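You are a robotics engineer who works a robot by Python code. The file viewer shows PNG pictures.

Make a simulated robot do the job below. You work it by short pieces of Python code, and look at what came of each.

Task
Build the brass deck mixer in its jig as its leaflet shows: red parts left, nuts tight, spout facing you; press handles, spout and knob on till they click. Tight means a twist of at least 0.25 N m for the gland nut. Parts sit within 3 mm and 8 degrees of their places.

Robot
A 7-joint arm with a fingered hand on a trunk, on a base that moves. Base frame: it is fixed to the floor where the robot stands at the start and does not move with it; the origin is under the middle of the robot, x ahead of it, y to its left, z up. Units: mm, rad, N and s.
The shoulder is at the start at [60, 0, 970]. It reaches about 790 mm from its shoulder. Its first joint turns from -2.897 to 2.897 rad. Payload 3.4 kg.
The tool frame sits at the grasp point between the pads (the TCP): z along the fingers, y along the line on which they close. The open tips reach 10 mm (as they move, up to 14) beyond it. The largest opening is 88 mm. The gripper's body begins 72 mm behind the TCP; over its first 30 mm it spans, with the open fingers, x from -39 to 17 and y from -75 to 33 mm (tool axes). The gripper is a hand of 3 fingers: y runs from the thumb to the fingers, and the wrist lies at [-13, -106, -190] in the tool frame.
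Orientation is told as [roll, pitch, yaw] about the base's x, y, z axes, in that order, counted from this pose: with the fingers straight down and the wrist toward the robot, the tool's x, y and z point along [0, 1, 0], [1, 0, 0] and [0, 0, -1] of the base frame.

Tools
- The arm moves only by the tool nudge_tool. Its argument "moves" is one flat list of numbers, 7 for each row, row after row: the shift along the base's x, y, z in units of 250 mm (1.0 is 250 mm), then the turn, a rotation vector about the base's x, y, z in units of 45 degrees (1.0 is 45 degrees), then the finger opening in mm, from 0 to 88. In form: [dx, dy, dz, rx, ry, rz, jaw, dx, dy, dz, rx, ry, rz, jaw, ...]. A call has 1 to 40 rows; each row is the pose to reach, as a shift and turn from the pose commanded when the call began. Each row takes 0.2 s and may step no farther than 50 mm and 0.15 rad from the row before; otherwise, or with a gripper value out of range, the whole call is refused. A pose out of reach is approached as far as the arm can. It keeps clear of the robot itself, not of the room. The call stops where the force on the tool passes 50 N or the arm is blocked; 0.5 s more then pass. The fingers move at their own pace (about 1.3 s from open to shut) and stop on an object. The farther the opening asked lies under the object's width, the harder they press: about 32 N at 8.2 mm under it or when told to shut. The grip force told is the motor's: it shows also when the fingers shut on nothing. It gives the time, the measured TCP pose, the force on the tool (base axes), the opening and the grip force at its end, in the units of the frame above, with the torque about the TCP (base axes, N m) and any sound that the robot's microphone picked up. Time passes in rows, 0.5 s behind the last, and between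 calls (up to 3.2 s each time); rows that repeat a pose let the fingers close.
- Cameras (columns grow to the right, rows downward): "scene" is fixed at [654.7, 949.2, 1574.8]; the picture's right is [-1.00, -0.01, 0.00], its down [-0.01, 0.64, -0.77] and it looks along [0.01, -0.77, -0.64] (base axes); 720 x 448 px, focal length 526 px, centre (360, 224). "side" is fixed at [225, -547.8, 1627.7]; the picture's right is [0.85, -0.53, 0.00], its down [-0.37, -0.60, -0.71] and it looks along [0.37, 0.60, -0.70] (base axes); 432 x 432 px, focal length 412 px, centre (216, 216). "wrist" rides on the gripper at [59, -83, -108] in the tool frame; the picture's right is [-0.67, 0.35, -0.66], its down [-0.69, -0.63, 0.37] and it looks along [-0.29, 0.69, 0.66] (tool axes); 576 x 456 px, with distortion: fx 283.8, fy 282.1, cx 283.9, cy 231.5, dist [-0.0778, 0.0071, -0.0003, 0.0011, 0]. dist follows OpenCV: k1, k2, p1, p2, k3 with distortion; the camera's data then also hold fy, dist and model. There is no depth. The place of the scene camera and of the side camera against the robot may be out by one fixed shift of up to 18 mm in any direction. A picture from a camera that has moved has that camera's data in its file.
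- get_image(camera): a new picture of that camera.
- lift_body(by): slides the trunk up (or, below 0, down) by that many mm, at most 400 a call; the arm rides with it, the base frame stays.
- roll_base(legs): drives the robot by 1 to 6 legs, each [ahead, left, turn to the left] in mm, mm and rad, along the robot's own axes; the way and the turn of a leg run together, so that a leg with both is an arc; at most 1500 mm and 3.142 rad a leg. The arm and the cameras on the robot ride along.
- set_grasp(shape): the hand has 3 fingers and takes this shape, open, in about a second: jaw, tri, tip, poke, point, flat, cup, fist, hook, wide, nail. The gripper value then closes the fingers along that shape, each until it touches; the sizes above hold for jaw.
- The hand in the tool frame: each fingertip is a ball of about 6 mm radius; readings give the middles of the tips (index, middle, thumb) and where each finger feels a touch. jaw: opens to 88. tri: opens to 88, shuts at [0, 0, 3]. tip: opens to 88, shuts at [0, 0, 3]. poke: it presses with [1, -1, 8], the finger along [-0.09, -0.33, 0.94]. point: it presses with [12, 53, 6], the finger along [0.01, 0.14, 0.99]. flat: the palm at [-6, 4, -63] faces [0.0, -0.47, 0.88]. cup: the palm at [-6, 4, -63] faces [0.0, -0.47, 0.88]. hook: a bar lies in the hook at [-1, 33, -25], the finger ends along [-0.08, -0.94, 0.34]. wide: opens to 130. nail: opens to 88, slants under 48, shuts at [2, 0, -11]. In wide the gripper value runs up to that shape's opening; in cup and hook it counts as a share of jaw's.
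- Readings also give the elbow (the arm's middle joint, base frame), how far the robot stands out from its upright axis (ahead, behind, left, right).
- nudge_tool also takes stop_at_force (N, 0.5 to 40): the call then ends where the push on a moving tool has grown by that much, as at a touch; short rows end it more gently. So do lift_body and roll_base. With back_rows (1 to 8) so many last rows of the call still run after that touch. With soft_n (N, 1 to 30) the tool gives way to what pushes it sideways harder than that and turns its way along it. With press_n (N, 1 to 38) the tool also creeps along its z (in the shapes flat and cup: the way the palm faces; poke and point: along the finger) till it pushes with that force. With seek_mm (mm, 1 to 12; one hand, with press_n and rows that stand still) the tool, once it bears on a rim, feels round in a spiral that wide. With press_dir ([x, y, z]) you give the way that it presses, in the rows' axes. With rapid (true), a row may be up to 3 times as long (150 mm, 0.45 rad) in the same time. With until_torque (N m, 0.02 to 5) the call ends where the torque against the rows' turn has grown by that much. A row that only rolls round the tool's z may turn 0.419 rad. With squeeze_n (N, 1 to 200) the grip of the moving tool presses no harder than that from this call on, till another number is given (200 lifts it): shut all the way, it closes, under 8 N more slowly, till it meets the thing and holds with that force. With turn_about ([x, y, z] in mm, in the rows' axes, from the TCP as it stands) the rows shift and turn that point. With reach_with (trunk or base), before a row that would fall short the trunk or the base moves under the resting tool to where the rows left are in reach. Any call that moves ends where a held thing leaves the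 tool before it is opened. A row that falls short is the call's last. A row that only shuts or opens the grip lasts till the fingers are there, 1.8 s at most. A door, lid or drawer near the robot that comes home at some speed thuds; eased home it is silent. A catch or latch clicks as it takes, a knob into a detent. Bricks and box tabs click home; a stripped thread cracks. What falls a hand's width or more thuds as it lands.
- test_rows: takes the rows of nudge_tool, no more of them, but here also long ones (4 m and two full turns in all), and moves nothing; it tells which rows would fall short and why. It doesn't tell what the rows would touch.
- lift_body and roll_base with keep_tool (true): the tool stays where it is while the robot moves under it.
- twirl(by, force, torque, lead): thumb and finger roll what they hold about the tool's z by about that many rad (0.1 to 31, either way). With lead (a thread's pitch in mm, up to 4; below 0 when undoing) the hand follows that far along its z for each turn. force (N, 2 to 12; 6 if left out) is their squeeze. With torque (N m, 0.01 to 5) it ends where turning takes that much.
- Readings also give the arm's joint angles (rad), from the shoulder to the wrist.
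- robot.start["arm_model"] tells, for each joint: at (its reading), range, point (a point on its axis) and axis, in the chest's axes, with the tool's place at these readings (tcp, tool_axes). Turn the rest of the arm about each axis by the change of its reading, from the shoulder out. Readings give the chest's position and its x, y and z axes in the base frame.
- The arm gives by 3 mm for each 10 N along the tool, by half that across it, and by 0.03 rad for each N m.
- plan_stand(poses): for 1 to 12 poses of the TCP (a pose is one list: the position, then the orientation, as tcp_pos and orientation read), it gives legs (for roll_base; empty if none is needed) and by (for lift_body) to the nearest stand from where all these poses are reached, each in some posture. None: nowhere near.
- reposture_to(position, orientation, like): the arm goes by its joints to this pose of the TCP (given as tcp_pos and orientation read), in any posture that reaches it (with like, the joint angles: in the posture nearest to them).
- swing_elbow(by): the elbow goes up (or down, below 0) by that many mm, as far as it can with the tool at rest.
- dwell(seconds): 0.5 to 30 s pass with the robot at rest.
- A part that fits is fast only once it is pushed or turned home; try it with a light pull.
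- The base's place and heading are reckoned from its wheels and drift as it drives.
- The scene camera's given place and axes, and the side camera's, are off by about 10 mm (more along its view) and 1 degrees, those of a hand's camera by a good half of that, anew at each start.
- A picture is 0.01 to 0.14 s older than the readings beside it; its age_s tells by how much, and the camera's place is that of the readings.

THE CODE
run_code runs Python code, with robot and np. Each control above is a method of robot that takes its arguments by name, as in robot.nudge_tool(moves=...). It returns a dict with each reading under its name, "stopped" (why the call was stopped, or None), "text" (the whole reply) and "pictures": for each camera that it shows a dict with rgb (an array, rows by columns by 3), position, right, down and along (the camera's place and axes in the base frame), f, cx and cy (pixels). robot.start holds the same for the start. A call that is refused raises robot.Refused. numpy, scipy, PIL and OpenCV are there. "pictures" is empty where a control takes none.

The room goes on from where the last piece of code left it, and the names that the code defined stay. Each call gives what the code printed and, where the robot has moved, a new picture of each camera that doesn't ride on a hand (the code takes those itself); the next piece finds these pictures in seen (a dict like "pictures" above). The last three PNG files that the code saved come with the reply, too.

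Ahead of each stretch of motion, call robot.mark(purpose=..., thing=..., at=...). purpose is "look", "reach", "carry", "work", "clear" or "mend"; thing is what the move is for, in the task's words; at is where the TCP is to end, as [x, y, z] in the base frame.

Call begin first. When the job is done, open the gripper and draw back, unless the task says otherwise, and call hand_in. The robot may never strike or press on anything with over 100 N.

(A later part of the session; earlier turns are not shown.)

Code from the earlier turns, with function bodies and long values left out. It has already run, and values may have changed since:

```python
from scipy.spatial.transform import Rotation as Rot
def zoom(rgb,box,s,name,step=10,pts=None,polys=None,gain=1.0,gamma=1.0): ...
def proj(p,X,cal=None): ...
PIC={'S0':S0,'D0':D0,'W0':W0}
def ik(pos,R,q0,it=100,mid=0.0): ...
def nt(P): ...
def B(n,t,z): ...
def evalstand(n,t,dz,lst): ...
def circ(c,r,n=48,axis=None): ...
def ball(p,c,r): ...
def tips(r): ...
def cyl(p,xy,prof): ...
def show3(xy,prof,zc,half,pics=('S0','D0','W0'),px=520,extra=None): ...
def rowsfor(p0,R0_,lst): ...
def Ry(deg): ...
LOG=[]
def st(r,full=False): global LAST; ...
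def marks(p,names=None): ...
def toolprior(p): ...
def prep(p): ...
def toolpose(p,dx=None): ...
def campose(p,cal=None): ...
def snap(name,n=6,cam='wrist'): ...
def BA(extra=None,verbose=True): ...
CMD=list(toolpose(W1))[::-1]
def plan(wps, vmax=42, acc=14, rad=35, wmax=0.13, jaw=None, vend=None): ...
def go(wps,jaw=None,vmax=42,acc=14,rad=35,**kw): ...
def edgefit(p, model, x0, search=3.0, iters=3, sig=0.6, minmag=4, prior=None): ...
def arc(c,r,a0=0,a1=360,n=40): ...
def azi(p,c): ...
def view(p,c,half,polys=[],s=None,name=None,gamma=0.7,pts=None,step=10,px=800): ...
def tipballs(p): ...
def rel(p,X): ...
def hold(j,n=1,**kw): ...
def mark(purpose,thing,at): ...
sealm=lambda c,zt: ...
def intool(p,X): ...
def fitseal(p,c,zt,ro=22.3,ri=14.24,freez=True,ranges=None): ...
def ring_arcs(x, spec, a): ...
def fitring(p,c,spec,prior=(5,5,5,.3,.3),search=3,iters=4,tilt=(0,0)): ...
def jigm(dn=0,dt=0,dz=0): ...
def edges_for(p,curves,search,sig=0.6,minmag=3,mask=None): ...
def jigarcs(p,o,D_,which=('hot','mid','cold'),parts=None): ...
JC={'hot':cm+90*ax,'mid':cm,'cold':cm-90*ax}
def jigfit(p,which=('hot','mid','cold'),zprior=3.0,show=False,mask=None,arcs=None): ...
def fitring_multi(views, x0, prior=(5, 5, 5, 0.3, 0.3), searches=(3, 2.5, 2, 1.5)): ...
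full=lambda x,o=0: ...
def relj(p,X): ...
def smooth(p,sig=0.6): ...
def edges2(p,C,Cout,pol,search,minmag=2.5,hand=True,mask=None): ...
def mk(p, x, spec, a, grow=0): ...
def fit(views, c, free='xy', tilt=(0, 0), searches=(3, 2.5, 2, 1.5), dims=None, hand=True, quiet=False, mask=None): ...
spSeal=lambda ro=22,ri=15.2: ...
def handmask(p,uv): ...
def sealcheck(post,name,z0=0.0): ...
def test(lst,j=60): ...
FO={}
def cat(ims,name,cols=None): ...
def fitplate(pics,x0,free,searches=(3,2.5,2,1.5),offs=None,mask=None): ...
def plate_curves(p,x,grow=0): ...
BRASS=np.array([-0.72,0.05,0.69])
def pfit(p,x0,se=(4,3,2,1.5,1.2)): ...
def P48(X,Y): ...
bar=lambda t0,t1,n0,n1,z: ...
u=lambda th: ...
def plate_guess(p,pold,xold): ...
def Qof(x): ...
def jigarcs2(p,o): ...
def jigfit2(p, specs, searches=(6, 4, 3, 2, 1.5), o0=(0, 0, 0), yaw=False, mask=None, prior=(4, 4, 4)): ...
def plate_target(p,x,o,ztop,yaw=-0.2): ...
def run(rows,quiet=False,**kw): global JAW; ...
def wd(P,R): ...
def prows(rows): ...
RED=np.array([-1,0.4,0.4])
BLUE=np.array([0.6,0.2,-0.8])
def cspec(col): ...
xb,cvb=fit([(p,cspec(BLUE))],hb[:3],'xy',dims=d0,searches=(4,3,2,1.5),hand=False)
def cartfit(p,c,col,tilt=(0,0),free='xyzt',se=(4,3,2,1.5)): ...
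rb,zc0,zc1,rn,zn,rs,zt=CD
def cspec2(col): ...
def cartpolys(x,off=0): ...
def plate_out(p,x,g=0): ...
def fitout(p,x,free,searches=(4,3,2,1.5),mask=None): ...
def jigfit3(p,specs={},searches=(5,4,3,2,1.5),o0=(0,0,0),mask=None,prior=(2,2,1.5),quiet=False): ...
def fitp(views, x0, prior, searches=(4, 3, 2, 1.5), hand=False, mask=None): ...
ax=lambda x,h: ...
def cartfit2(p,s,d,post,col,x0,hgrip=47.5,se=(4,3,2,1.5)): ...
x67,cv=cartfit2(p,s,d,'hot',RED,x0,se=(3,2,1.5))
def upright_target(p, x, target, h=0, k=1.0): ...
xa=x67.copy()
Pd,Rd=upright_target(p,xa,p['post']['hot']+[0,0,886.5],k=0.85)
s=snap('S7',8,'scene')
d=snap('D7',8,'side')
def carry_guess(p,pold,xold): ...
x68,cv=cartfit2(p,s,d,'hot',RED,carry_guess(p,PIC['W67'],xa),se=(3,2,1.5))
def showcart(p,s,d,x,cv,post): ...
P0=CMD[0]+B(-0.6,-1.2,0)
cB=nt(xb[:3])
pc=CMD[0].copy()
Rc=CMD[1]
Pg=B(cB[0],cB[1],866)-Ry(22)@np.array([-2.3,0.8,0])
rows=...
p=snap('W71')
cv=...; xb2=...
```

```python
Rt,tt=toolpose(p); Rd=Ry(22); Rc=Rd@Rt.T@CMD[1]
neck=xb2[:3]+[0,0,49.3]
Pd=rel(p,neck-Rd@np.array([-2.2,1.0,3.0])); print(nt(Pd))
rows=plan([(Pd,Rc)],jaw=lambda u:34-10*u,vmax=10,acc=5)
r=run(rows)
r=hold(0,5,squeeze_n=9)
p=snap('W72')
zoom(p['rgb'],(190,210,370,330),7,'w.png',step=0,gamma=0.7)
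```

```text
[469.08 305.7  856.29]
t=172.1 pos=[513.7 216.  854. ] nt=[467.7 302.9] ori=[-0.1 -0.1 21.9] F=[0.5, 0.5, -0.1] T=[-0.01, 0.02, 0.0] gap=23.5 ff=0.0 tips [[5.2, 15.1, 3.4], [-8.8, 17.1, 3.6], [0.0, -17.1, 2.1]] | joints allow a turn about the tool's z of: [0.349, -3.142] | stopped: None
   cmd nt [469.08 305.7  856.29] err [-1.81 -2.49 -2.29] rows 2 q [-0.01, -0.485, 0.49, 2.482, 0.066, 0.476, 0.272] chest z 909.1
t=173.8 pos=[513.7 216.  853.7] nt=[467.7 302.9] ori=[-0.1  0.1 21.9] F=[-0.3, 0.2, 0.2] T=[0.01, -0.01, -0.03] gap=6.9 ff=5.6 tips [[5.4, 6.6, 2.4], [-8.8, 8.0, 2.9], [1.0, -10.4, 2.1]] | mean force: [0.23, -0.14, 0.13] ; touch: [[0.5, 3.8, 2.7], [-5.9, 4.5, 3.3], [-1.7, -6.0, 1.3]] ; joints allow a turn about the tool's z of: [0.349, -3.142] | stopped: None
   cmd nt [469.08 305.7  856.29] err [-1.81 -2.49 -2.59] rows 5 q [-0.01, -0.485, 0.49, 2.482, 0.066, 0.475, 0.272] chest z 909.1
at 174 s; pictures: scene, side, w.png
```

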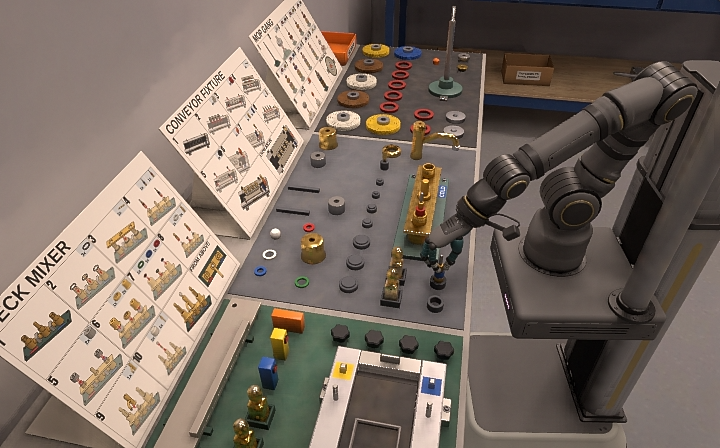

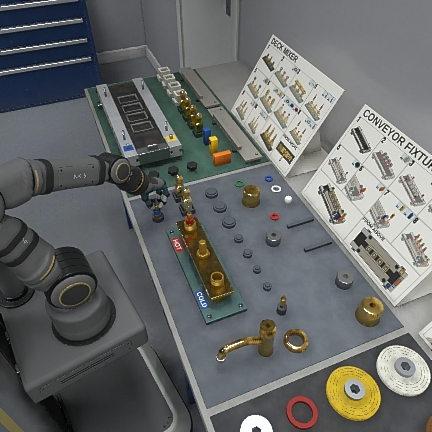

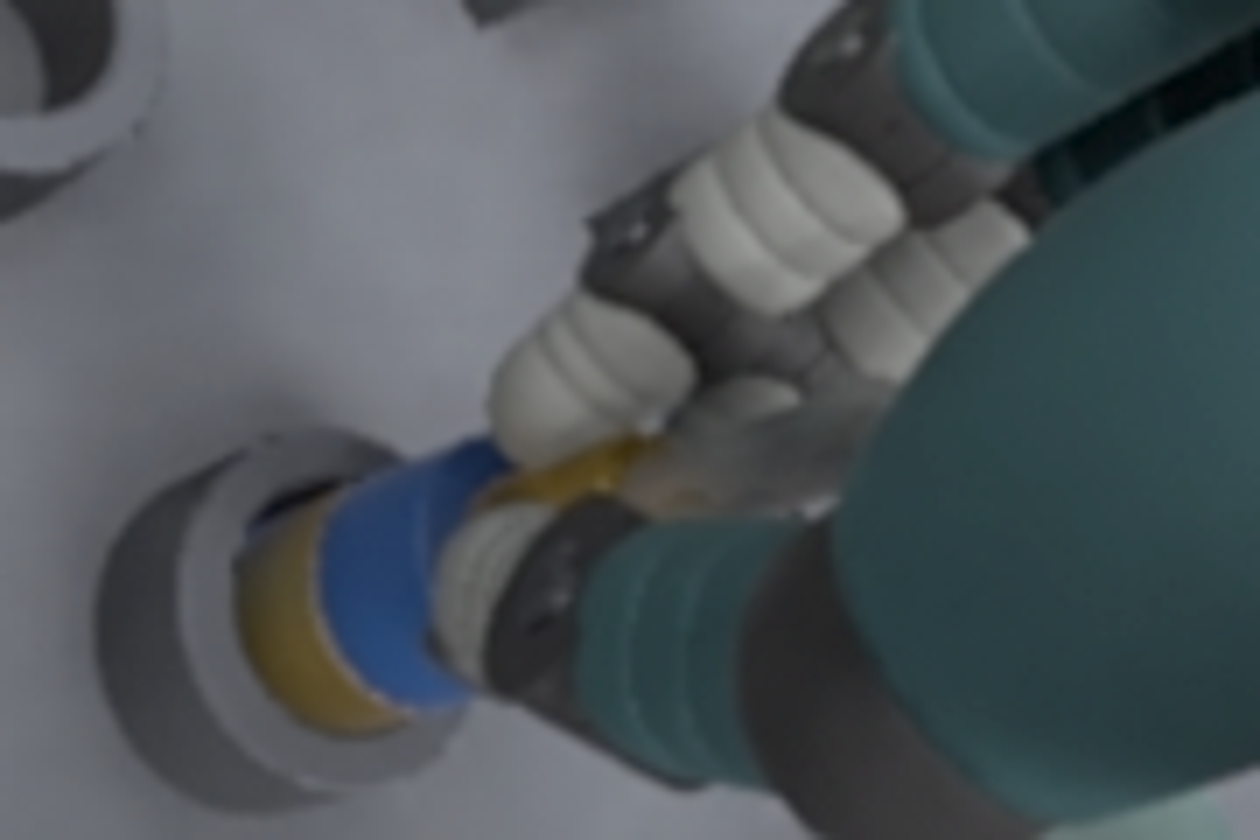

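```python
cc=nt(JC['cold'])
mark("carry","blue cartridge",B(cc[0],cc[1],909))
n0=nt(CMD[0]); Rc=CMD[1]; dz=lambda a,R:Rot.from_euler('z',np.radians(a)).as_matrix()@R
Rf=dz(-14,Rc)
Ph=JC['cold']+[0,0,943]-Ry(8)@np.array([-1.5,0,0.])+B(1,0.5,0)
rows=[(CMD[0]+[0,0,3],Rc,0),(CMD[0]+[0,0,11],Rc,0)]
c0=CMD[0]; CMD[0]=rows[-1][0]
rows+=plan([(B(n0[0],n0[1],940),Rc,40),(B(562,200,970),dz(-4,Rc),50),(B(552,80,968),dz(-10,Rc),40),(Ph+[0,0,14],Rf,12),(Ph,Rf)],vmax=42,acc=12,jaw=0); CMD[0]=c0
prows(rows); test([(r_[0],r_[1]) for r_ in rows],0)
```

```text
[469.1 305.7 859.3] yaw 21.7 j 0 wd 220
[469.1 305.7 867.3] yaw 21.7 j 0 wd 220
[469.1 305.7 876.5] yaw 21.7 j 0 wd 220
[469.1 305.7 898.1] yaw 21.7 j 0 wd 220
[474.5 299.6 929.9] yaw 21.7 j 0 wd 220
[497.  273.9 949. ] yaw 20.5 j 0 wd 222
[523.  244.3 957.4] yaw 19.4 j 0 wd 230
[546.3 212.5 965. ] yaw 18.2 j 0 wd 240
[557.6 174.3 968.9] yaw 16.4 j 0 wd 243
[556.5 134.1 968.9] yaw 14.4 j 0 wd 238
[552.   94.2 967.7] yaw 12.3 j 0 wd 236
[542.4  55.3 964.2] yaw 10.3 j 0 wd 235
[531.   24.3 959.8] yaw 8.7 j 0 wd 234
[524.2   6.5 952. ] yaw 7.7 j 0 wd 236
[523.7   5.2 943. ] yaw 7.7 j 0 wd 236
every row is in reach
at 174 s; pictures: scene, side
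```

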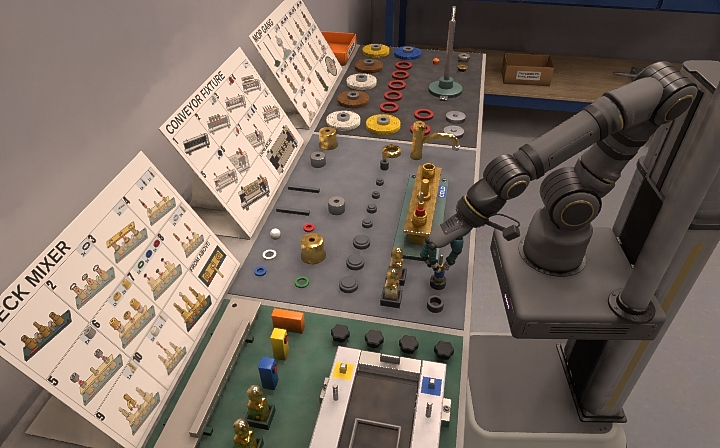

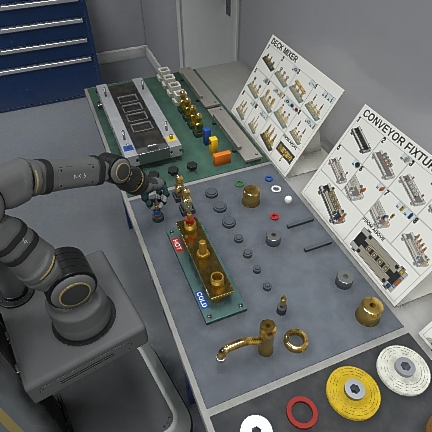

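```python
r=run(rows)
p=snap('W73'); s=snap('S8',8,'scene'); d=snap('D8',8,'side')
SP=[('L',9,885,9,902,1,0),('L',9,885,9,902,-1,0),(9,869.9,-60,60,1)]
o,cvj=jigfit3(p,{'mid':SP})
Rt,tt=toolpose(p)
x0=np.array(list(tt+Rt@np.array([0,0.,51]))+[0,0]); x0[3:]=np.cross([0,0,1.],(tt+Rt@np.array([-2.3,0.2,3.5])-x0[:3])/47.5)[:2]
x73,cv=cartfit2(p,s,d,'cold',BLUE,x0,se=(5,4,3,2,1.5))
print('bottom rel post',nt(x73[:3]-p['post']['cold']),'z25',nt(ax(x73,25)-p['post']['cold']))
showcart(p,s,d,x73,cv,'cold')
```

```text
t=177.6 pos=[518.6 -87.2 942.6] nt=[525.9   5.3] ori=[0.1 0.3 8.1] F=[-0.1, 0.3, -1.2] T=[0.02, 0.0, -0.03] gap=5.0 ff=8.7 tips [[5.1, 4.8, 3.2], [-9.8, 7.6, 3.2], [-0.4, -9.9, 1.8]] | touch: [[1.9, 3.0, 3.2], [-7.2, 5.0, 3.3], [-1.4, -5.1, 2.2]] ; joints allow a turn about the tool's z of: [2.967, -1.92] | stopped: None
   cmd nt [523.74   5.16 943.  ] err [ 2.1  -0.23 -0.4 ] rows 15 q [0.099, -0.482, -0.473, 2.187, 0.14, 0.84, -0.609] chest z 909.1
jig offset nt [ 0.   -1.07  0.37] yaw 0.06 res 0.12 n 147 tool rel. jig [524.9    6.14 942.45] cmd [523.74   5.16 943.  ]
fitp nt [523.06   2.86 891.91] tilt(nt) [ 2.23 -0.92] in tool [-2.02 -1.81 50.92] res 0.12 n 370 prior [-0.66 -0.24  0.38]
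bottom rel post [  0.     0.75 891.54] z25 [  0.98   0.35 916.51]
at 178 s; pictures: scene, side, w.png, a.png
```

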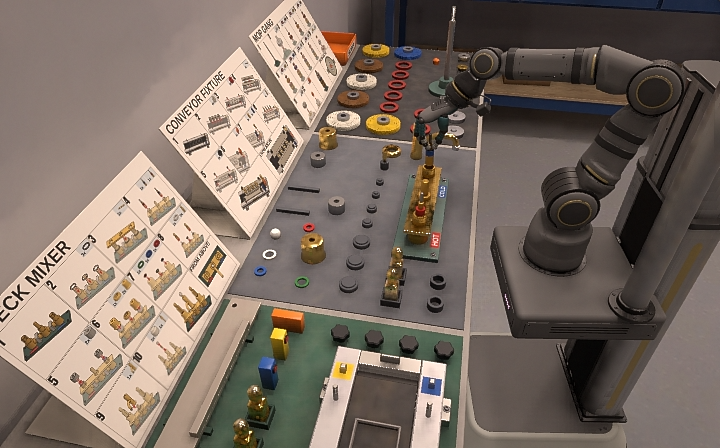

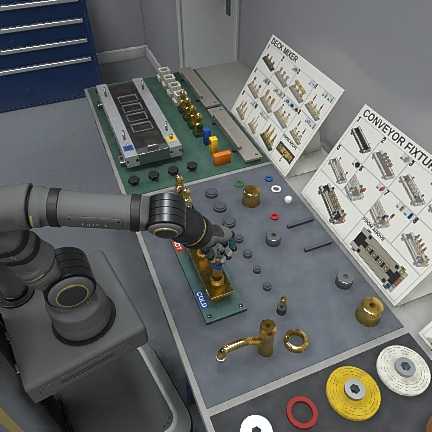

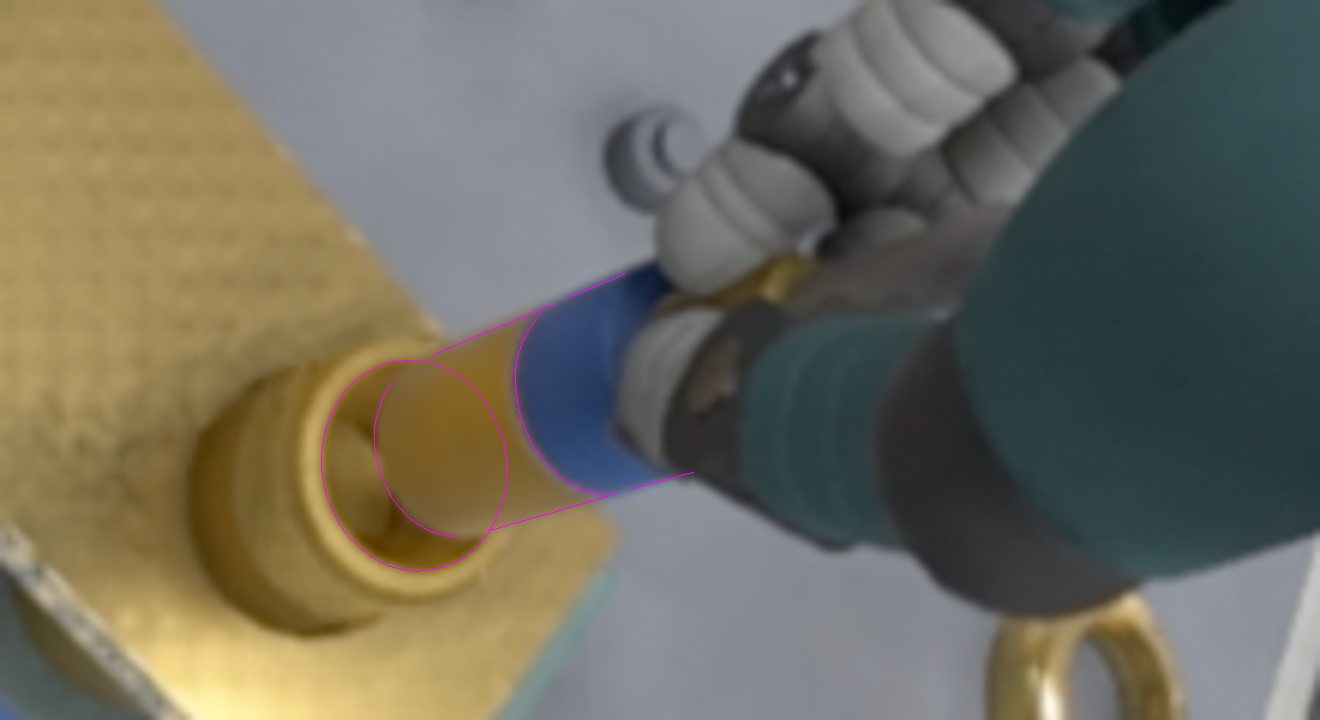

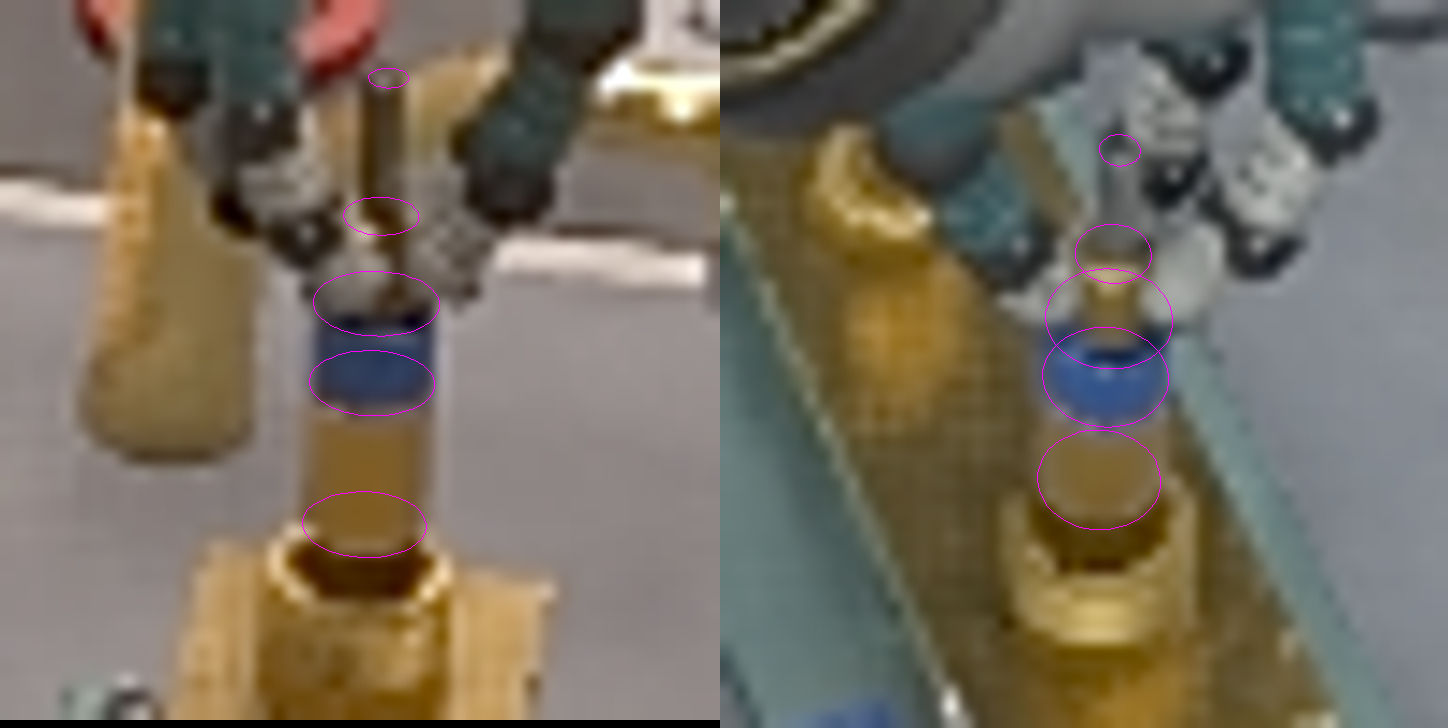

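```python
Pd,Rd=upright_target(p,x73,p['post']['cold']+[0,0,891.5],k=0.9)
rows=[(Pd-[0,0,z],Rd,0) for z in (2,5.5,10,15,20,25,29,32,35,38)]
r=run(rows,stop_at_force=4); CMD[1]=Rd
p=snap('W74',4)
zoom(p['rgb'],(40,60,400,380),4,'w.png',step=0,gamma=0.7)
```

```text
t=180.3 pos=[514.7 -86.7 911.5] nt=[521.9   5.1] ori=[-0.8 -1.8  8.1] F=[1.5, -0.2, 1.1] T=[0.02, 0.01, -0.04] gap=5.2 ff=9.0 tips [[5.1, 4.8, 3.2], [-8.7, 7.5, 2.4], [-1.6, -10.2, 2.4]] | touch: [[1.8, 2.2, 4.0], [-7.2, 4.6, 3.1], [-0.9, -6.4, 1.8]] ; joints allow a turn about the tool's z of: [3.142, -2.967] ; stopped in row 10: the force on the tool changed by as much as was asked; the commanded pose now lies on the row's line, as far along as the tool got | stopped: stopped in row 10: the force on the tool changed by as much as was asked; the commanded pose now lies on the row's line, as far along as the tool got
   cmd nt [521.93   5.11 911.5 ] err [0. 0. 0.] rows 10 q [0.089, -0.515, -0.51, 2.321, 0.15, 0.695, -0.667] chest z 909.1
at 180 s; pictures: scene, side, w.png
```

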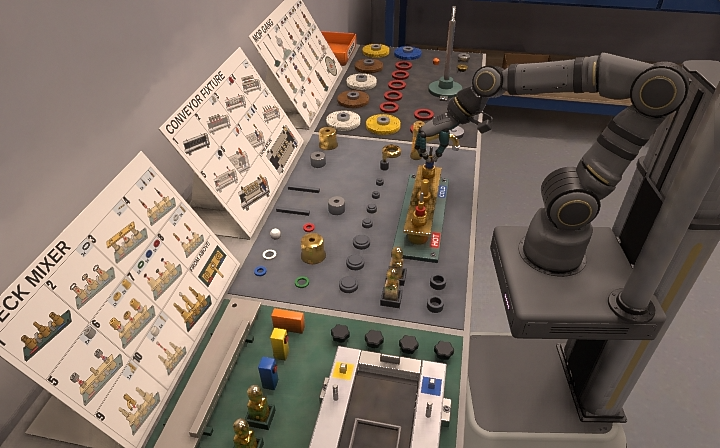

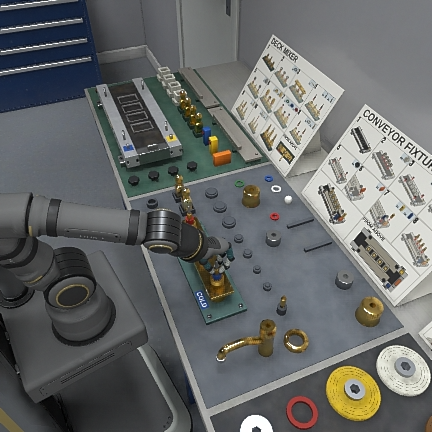

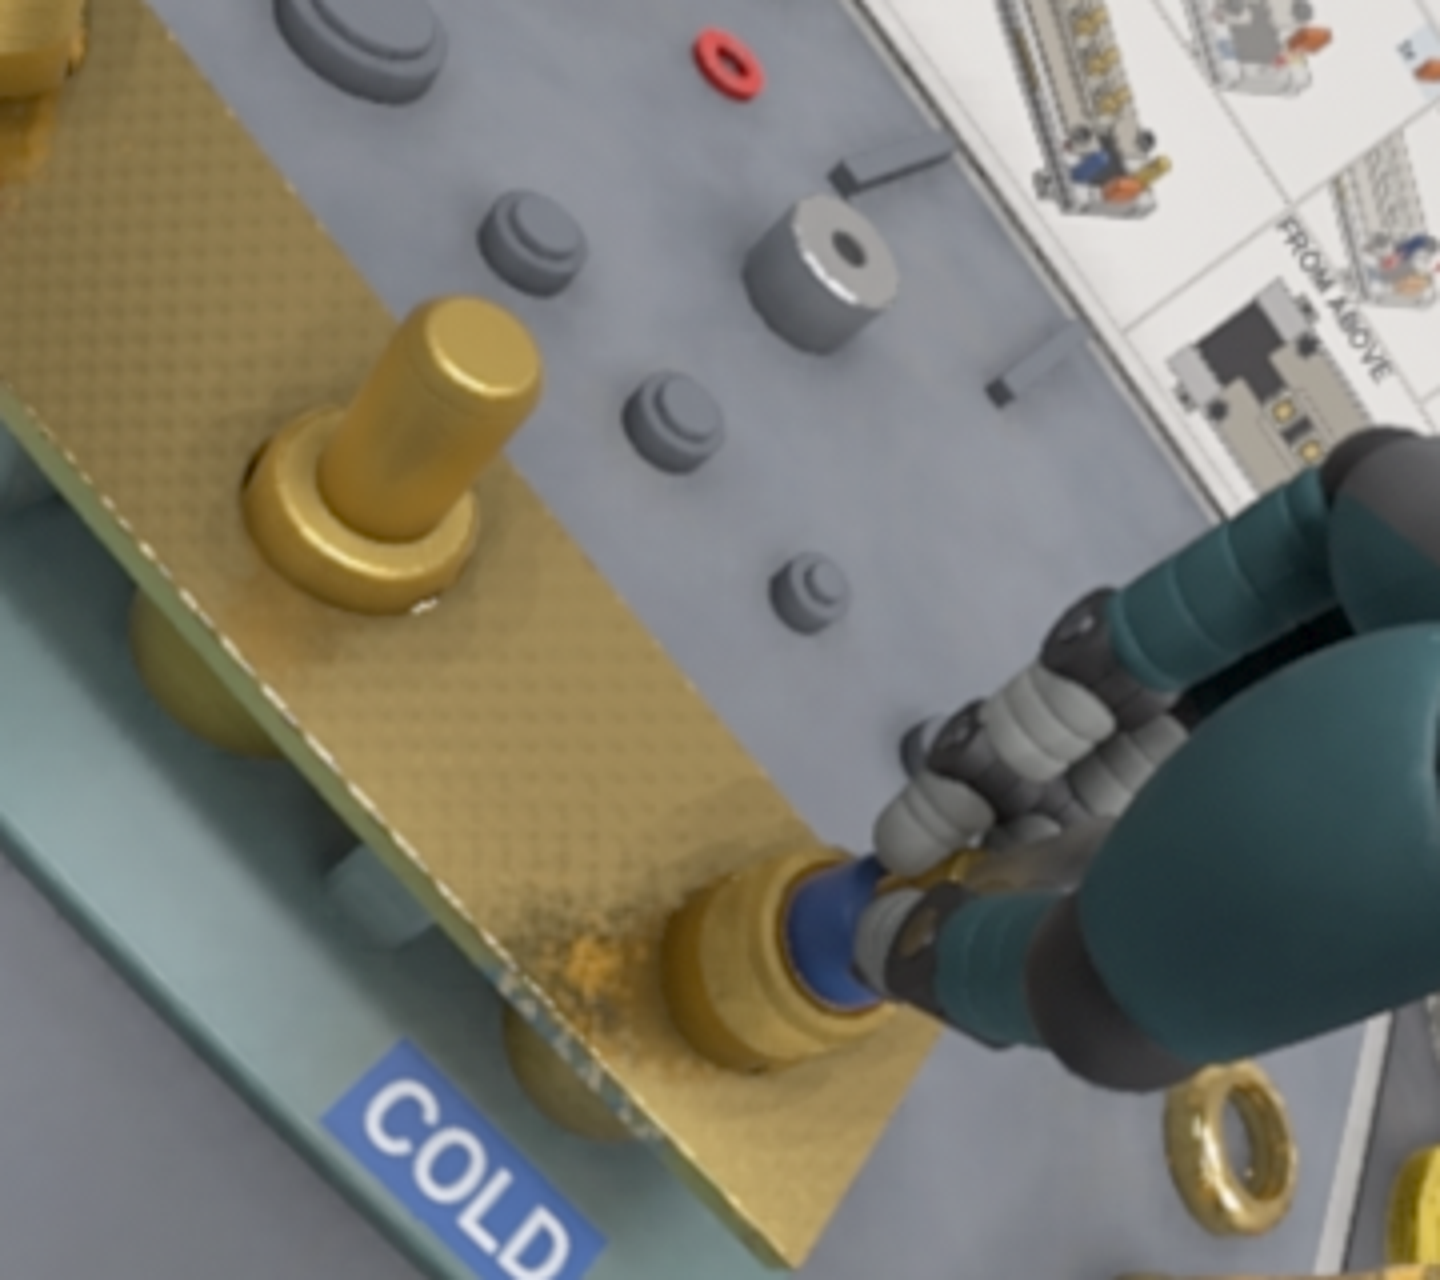

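```python
print(LOG[-1]); 
am=robot.start['arm_model']; print(am)
h=nt(JC['hot'])
def T(lst):
    r=robot.test_rows(moves=rowsfor(CMD[0],CMD[1],[(P,R,50) for P,R in lst])); return r['text'].split('\nfingertips')[0]
print(T([(B(540,20,960),Ry(10)),(B(723.5,107.5,860),Ry(50)),(B(723.5,107.5,826),Ry(50)),(B(700,120,950),Ry(80)),(B(h[0],h[1],975),Ry(140)),(B(h[0],h[1],900),Ry(140)),(B(h[0],h[1],900),Ry(170)),(B(h[0],h[1],897),Ry(90)),(B(h[0],h[1],895),Ry(25))]))
```

```text
time_s: 180.3
tcp_pos: [514.7, -86.7, 911.5]
orientation: [-0.014, -0.031, -0.036]
wrist_force: [1.5, -0.2, 1.1]
ft_torque: [0.02, 0.01, -0.04]
finger_gap: 5.2
finger_force: 9.0
shape: jaw
fingertips: [[5.1, 4.8, 3.2], [-8.7, 7.5, 2.4], [-1.6, -10.2, 2.4]]
touch: [[1.8, 2.2, 4.0], [-7.2, 4.6, 3.1], [-0.9, -6.4, 1.8]]
joint angles: [0.089, -0.515, -0.51, 2.321, 0.15, 0.695, -0.667]
elbow: [131.7, 53.4, 1152.1]
joints allow a turn about the tool's z of: [3.142, -2.967]
trunk travel left (down, up): [-383.0, 207.0]
robot x, y, heading: [178.3, 59.7, 0.005]
stands out: [379.0, 267.0, 265.0, 264.0]
chest position: [175.2, 59.6, 909.1]
chest axes: [[1.0, 0.003, 0.0008], [-0.003, 1.0, -0.0003], [-0.0008, 0.0003, 1.0]]
stopped in row 10: the force on the tool changed by as much as was asked; the commanded pose now lies on the row's line, as far along as the tool got
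{'at': [0.73548, -0.20682, -0.26843, 1.79018, 0.51365, 1.22138, -1.10584], 'range': [[-2.86234, 2.86234], [-1.46608, 2.05949], [-2.56563, 2.56563], [0.03491, 2.56563], [-2.86234, 2.86234], [-2.00713, 2.00713], [-3.00197, 3.00197]], 'point': [[60.6, -0.2, -153.2], [60.7, -0.2, 0.3], [48.9, 10.5, 76.8], [39.1, 7.2, 261.9], [91.9, -77.9, 294.1], [206.5, -255.3, 289.8], [248.5, -255.3, 233.9]], 'axis': [[-0.0007, 0.0002, -1.0], [0.6709, 0.7415, -0.0003], [-0.1516, 0.1375, 0.9788], [0.8394, 0.5409, 0.054], [0.5425, -0.8398, -0.0203], [0.7142, 0.4483, 0.5375], [0.6013, 0.0001, -0.799]], 'slides': [False, False, False, False, False, False, False], 'tcp': [312.2, -242.6, 99.9], 'tool_axes': [[0.0, 1.0, 0.0002], [1.0, 0.0, -0.0006], [-0.0006, 0.0002, -1.0]]}
every row is in reach
at 180 s; pictures: scene, side
```

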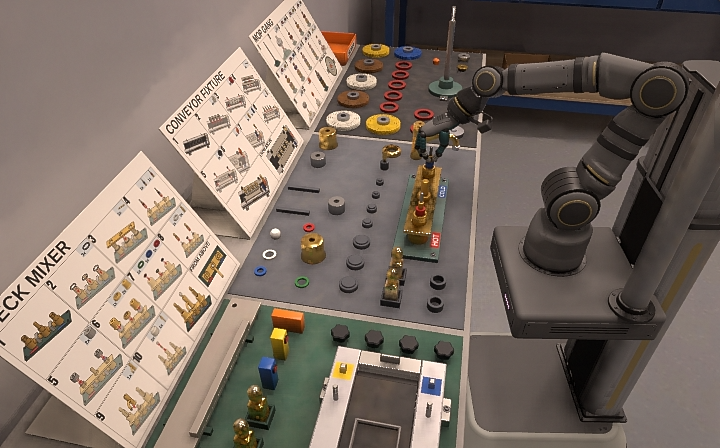

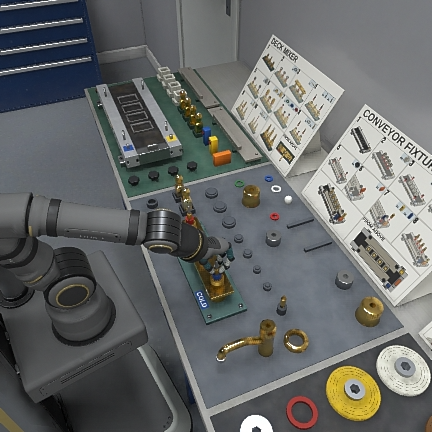

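```python
mark("clear","blue cartridge",B(524,8,950))
pc=CMD[0].copy(); Rc=CMD[1]
rows=[(pc+[0,0,0.5],Rc,24),(pc+[0,0,3],Rc,36),(pc+[0,0,15],Rc,40),(pc+B(1,2,32),Ry(9),42),(pc+B(3,4,42),Ry(11),44)]
r=run(rows)
PIC['W75']=snap('W75',4)
mark("reach","gland nut",B(723.5,107.5,828))
rows=plan([(B(600,45,955),Ry(24),50),(B(720,106,880),Ry(48),25),(B(722,108.5,843),Ry(50))],vmax=42,acc=13,jaw=lambda u:np.interp(u,[0,1.5],[44,56]))
prows(rows)
r=run(rows)
p=snap('W76')
cat([zoom(PIC['W75']['rgb'],(0,0,400,380),2,None,step=0,gamma=0.7),zoom(p['rgb'],(170,190,350,340),5,None,step=0,gamma=0.7)],'w.png')
```

```text
t=182.7 pos=[518.3 -83.1 951. ] nt=[524.8   9.3] ori=[-0.1 -0.6 11.2] F=[0.7, -0.2, -0.1] T=[-0.01, 0.02, -0.02] gap=43.2 ff=0.0 tips [[4.4, 28.7, 2.5], [-9.2, 28.1, 2.8], [0.1, -27.6, 1.5]] | joints allow a turn about the tool's z of: [2.967, -1.92] | stopped: None
   cmd nt [524.93   9.11 953.5 ] err [-0.06  0.19 -2.5 ] rows 5 q [0.07, -0.503, -0.492, 2.175, 0.152, 0.862, -0.656] chest z 909.1
[533.   13.  953.7] yaw 12.4 j 45 wd 244
[552.  22. 954.] yaw 15.7 j 47 wd 261
[581.1  36.1 952.4] yaw 20.5 j 50 wd 289
[612.8  51.6 943.9] yaw 26.0 j 53 wd 320
[642.5  66.6 928.4] yaw 32.5 j 55 wd 354
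[672.2  81.7 909.8] yaw 38.4 j 56 wd 388
[702.   96.8 891.2] yaw 44.4 j 56 wd 423
[717.7 105.2 872.3] yaw 48.5 j 56 wd 444
[721.5 107.9 851.9] yaw 49.5 j 56 wd 449
[722.  108.5 843. ] yaw 50.0 j 56 wd 450
t=185.2 pos=[729.2 -17.9 842. ] nt=[721.  110.5] ori=[-0.2 -0.5 50.4] F=[-0.5, 0.1, 0.0] T=[-0.02, -0.01, -0.02] gap=54.2 ff=0.1 tips [[5.1, 34.2, 2.5], [-10.1, 34.5, 3.6], [0.1, -34.0, 2.0]] | joints allow a turn about the tool's z of: [2.967, -1.047] | stopped: None
   cmd nt [722.  108.5 843. ] err [-0.63  2.18 -1.  ] rows 10 q [-0.035, 0.536, -0.536, 1.504, 1.005, 1.066, -1.573] chest z 909.7
at 185 s; pictures: scene, side, w.png
```

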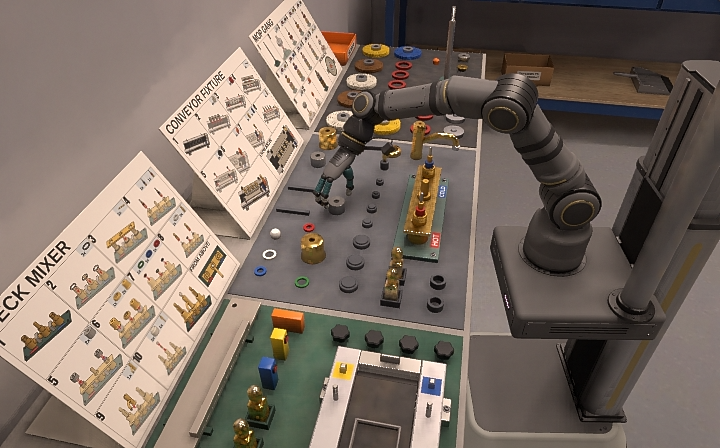

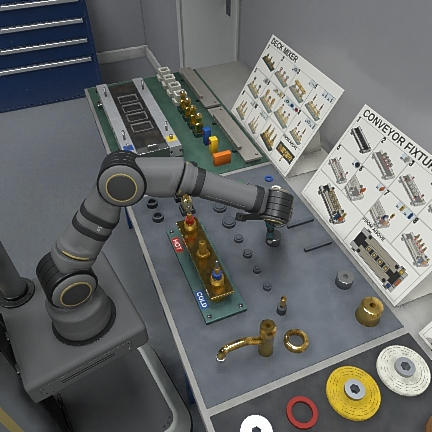

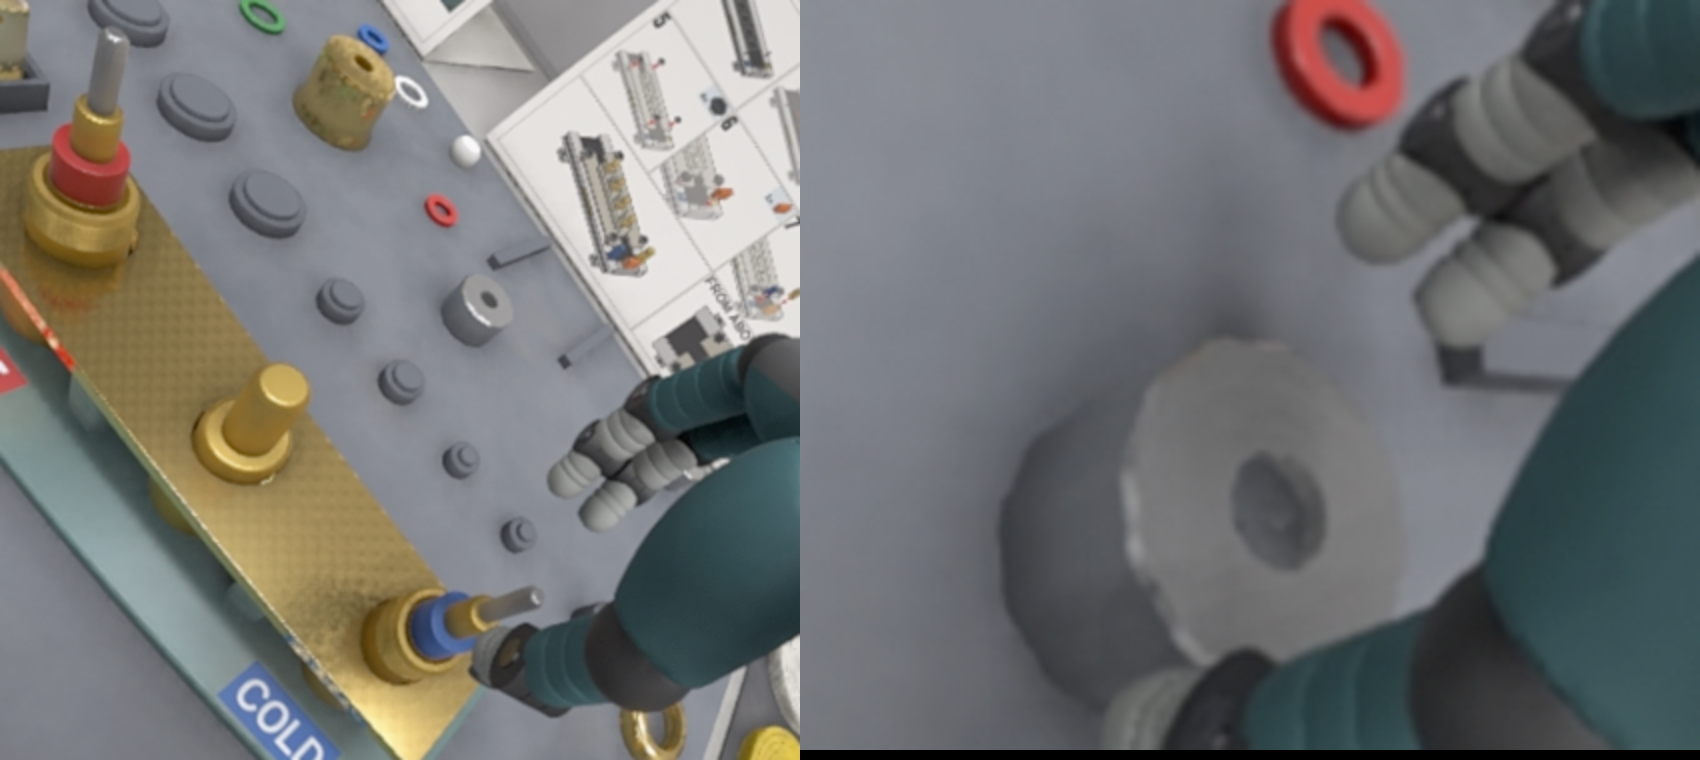

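```python
p=PIC['W75']; o,cvj=jigfit3(p,{'mid':SP})
CP={}
for k,col in (('hot',RED),('cold',BLUE)):
    sp=[('L',rb,zc0+2,rb,zc1-2,1,col),('L',rb,zc0+2,rb,zc1-2,-1,col),(rn,zc1,-70,70,-col),(rs,zn,-60,60,-BRASS),('L',rs,zn+6,rs,zt-4,1,0),('L',rs,zn+6,rs,zt-4,-1,0),(rb,zc0+0.3,-60,60,col)]
    x,cv=fit([(p,sp)],p['post'][k]+[0,0,857.6],'xyz',searches=(3,2,1.5),hand=False); print(k,nt(x[:3]-p['post'][k])); CP[k]=x[:3]-p['post'][k]
    x,cv=fit([(p,sp)],p['post'][k]+[0,0,857.6],'z',searches=(3,2,1.5),hand=False); print(k,nt(x[:3]-p['post'][k]))
ims=[]
for nm in ('W53','W76'):
    p=PIC[nm]
    xn,cn=fit([(p,lambda r_,h,rh:[(r_-0.3,h,-170,-100,-1),(r_-0.3,h,-50,30,-1),(r_,0.3,-70,30,1),(rh,h,0,360,1)])],B(724,108,803.6),'xy',dims=[18.8,28.5,6.3],searches=(5,4,3,2) if nm=='W76' else (4,3,2),hand=False)
    ims.append(view(p,xn[:3]+[0,0,15],30,polys=cn[0],px=800,step=0))
cat(ims,'a.png')
```

```text
jig offset nt [ 0.62 -1.04  0.77] yaw 0.05 res 0.13 n 144 tool rel. jig [523.82  10.84 950.22] cmd [524.93   9.11 953.5 ]
fit nt [521.81 178.99 863.68]  in tool [166.69  29.23  87.27]  res 0.12 n 125
hot [ -2.33  -3.14 862.91]
fit nt [524.13 182.13 859.82]  in tool [169.33  32.07  91.15]  res 0.31 n 124
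hot [  0.     0.   859.05]
fit nt [520.99   3.49 863.91]  in tool [-5.34 -5.5  87.04]  res 0.23 n 128
cold [ -2.66   1.35 863.14]
fit nt [523.65   2.13 859.49]  in tool [-7.18 -3.2  91.49]  res 0.13 n 125
cold [  0.     0.   858.72]
fit nt [724.47 107.19 803.6 ]  in tool [ 75.01 -20.17   8.61] dims [18.89 28.19  6.56] res 0.24 n 155
fit nt [724.23 107.34 803.6 ]  in tool [-4.12 -0.89 37.45] dims [20.61 25.26  6.67] res 0.13 n 146
at 185 s; pictures: a.png
```

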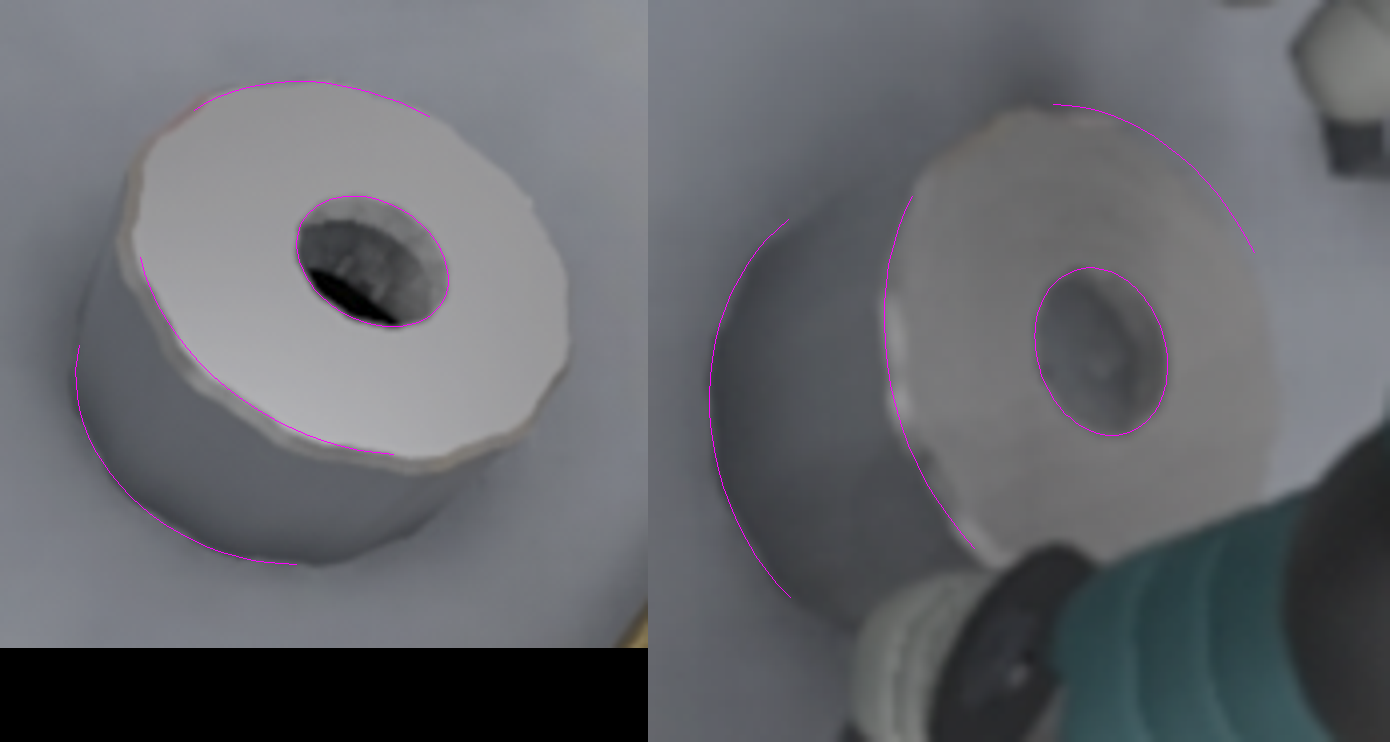

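```python
def nspec(r_=19.6,h=26.4,rh=6.65): return [(r_-0.2,h-0.6,-50,30,-1),(r_,0.3,-70,30,1),(rh,h,0,360,1)]
xj,cn=fit([(PIC['W53'],nspec),(PIC['W76'],nspec)],B(724,107.5,803.6),'xy',dims=[19.6,26.4,6.65],searches=(4,3,2),hand=False)
ND=list(xj[5:])
p=PIC['W76']; xn,cn=fit([(p,nspec(*ND))],xj[:3],'xy',searches=(3,2),hand=False)
Rt,tt=toolpose(p); Rd=Ry(50); Rc=Rd@Rt.T@CMD[1]
Pd=rel(p,xn[:3]+[0,0,ND[1]-6.5]-Rd@np.array([-1.8,-1.3,3.0])); print(nt(Pd))
r=go([(Pd,Rc)],jaw=lambda u:56-9*u,vmax=10,acc=5)
r=hold(0,5,squeeze_n=10)
p=snap('W77')
x77,cn=fit([(p,nspec(*ND))],xn[:3],'xy',searches=(4,3,2),hand=True)
zoom(p['rgb'],(190,190,370,330),6,'w.png',step=0,gamma=0.7,polys=[proj(p,C) for C in cn[0]])
```

```text
fit nt [723.36 107.07 803.6 ]  in tool [ 74.71 -21.25   8.61] dims [19.81 25.91  6.39] res 0.32 n 207
fit nt [723.44 107.16 803.6 ]  in tool [-3.63 -1.53 37.44]  res 0.36 n 137
[723.59 107.34 827.97]
t=186.4 pos=[732.9 -21.8 825.7] nt=[725.3 107.4] ori=[ 0.3 -0.1 50.3] F=[-0.4, 0.1, -0.3] T=[0.02, -0.01, 0.02] gap=46.0 ff=0.0 tips [[4.5, 28.2, 2.8], [-8.7, 28.6, 2.6], [0.1, -29.7, 2.6]] | joints allow a turn about the tool's z of: [2.967, -1.047] | stopped: None
   cmd nt [723.59 107.34 827.97] err [ 1.71 -0.3  -2.27] rows 3 q [-0.019, 0.572, -0.522, 1.499, 1.021, 1.056, -1.592] chest z 909.7
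t=187.9 pos=[732.9 -21.4 825.4] nt=[725.3 107.7] ori=[ 0.3 -0.1 50.3] F=[-0.1, -0.3, 0.1] T=[0.01, 0.02, -0.03] gap=34.3 ff=6.9 tips [[5.0, 22.1, 3.1], [-9.7, 21.4, 2.8], [0.3, -25.1, 2.2]] | mean force: [0.08, 0.36, 0.03] ; touch: [[3.6, 19.3, 3.3], [-9.1, 17.8, 3.2], [-1.4, -21.6, 2.5]] ; joints allow a turn about the tool's z of: [2.967, -1.047] | stopped: None
   cmd nt [723.59 107.34 827.97] err [ 1.71  0.1  -2.57] rows 5 q [-0.019, 0.572, -0.522, 1.501, 1.023, 1.054, -1.592] chest z 909.7
fit nt [725.77 107.41 803.6 ]  in tool [-1.38 -0.32 21.69]  res 0.22 n 127
at 188 s; pictures: scene, side, w.png
```

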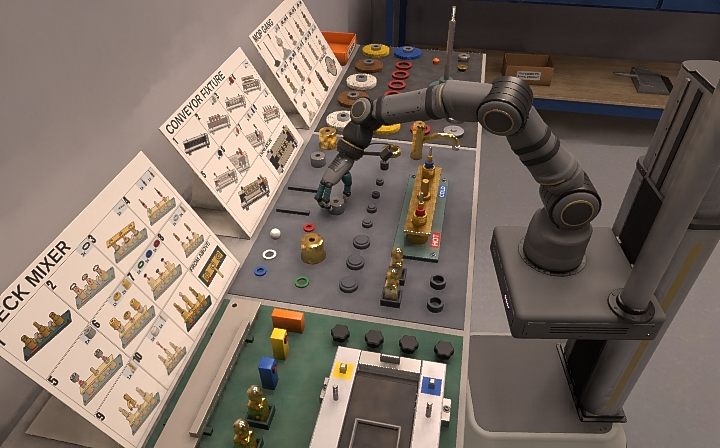

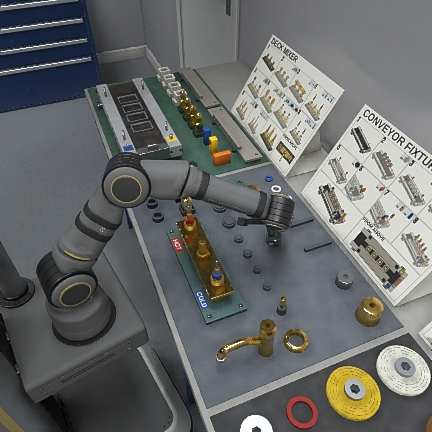

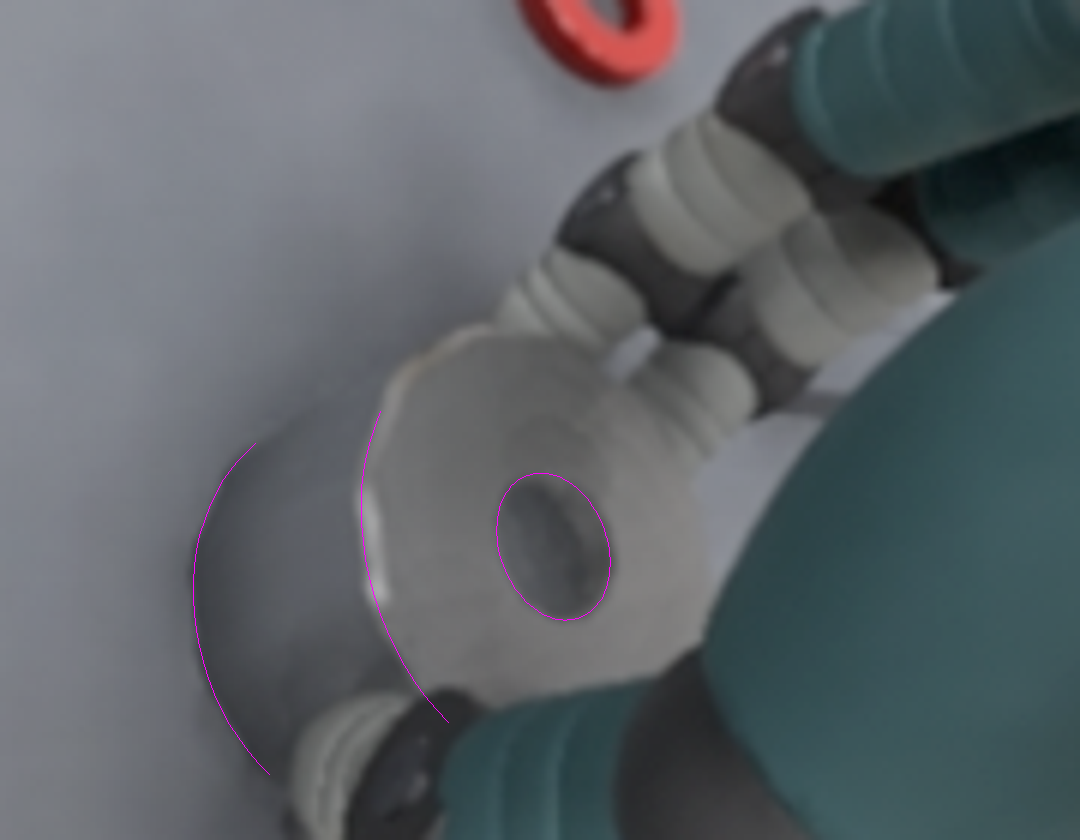

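```python
mark("carry","gland nut",B(h[0],h[1],902))
n0=nt(CMD[0]); Rc=CMD[1]; Y0=140
itn=np.array([-1.4,-0.5,0])
Ph=JC['hot']+[0,0,946]-Ry(Y0)@itn
rows=[(CMD[0]+[0,0,3],Rc,0)]
c0=CMD[0]; CMD[0]=rows[-1][0]
rows+=plan([(B(n0[0]-5,n0[1]+2,880),Ry(58),40),(B(620,150,972),Ry(100),50),(Ph+[0,0,30],Ry(Y0-2),10),(Ph+[0,0,12],Ry(Y0))],vmax=42,acc=12,jaw=0,wmax=0.145); CMD[0]=c0
rows+=[(Ph+[0,0,4],Ry(Y0),0),(Ph,Ry(Y0),0)]
prows(rows); test([(r_[0],r_[1]) for r_ in rows],0)
```

```text
[723.6 107.3 831. ] yaw 49.7 j 0 wd 452
[722.7 107.7 839.8] yaw 51.2 j 0 wd 453
[718.8 109.3 860.3] yaw 54.5 j 0 wd 454
[707.  114.1 886.5] yaw 59.1 j 0 wd 450
[696.7 118.4 899.9] yaw 66.9 j 0 wd 453
[679.4 125.5 916.6] yaw 74.7 j 0 wd 449
[661.  133.1 933.7] yaw 82.5 j 0 wd 444
[642.7 140.5 949.6] yaw 90.3 j 0 wd 439
[624.4 147.6 960.9] yaw 98.2 j 0 wd 434
[604.6 154.7 968.7] yaw 106.0 j 0 wd 427
[584.5 161.7 972.9] yaw 113.8 j 0 wd 418
[564.3 168.5 974.3] yaw 121.6 j 0 wd 409
[544.3 175.1 975.1] yaw 129.4 j 0 wd 399
[529.2 180.1 975.5] yaw 135.8 j 0 wd 392
[522.3 182.4 966.9] yaw 139.0 j 0 wd 389
[522.3 182.4 958. ] yaw 140.0 j 0 wd 390
[522.3 182.4 950. ] yaw 140.0 j 0 wd 390
[522.3 182.4 946. ] yaw 140.0 j 0 wd 390
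every row is in reach
at 188 s; pictures: scene, side
```

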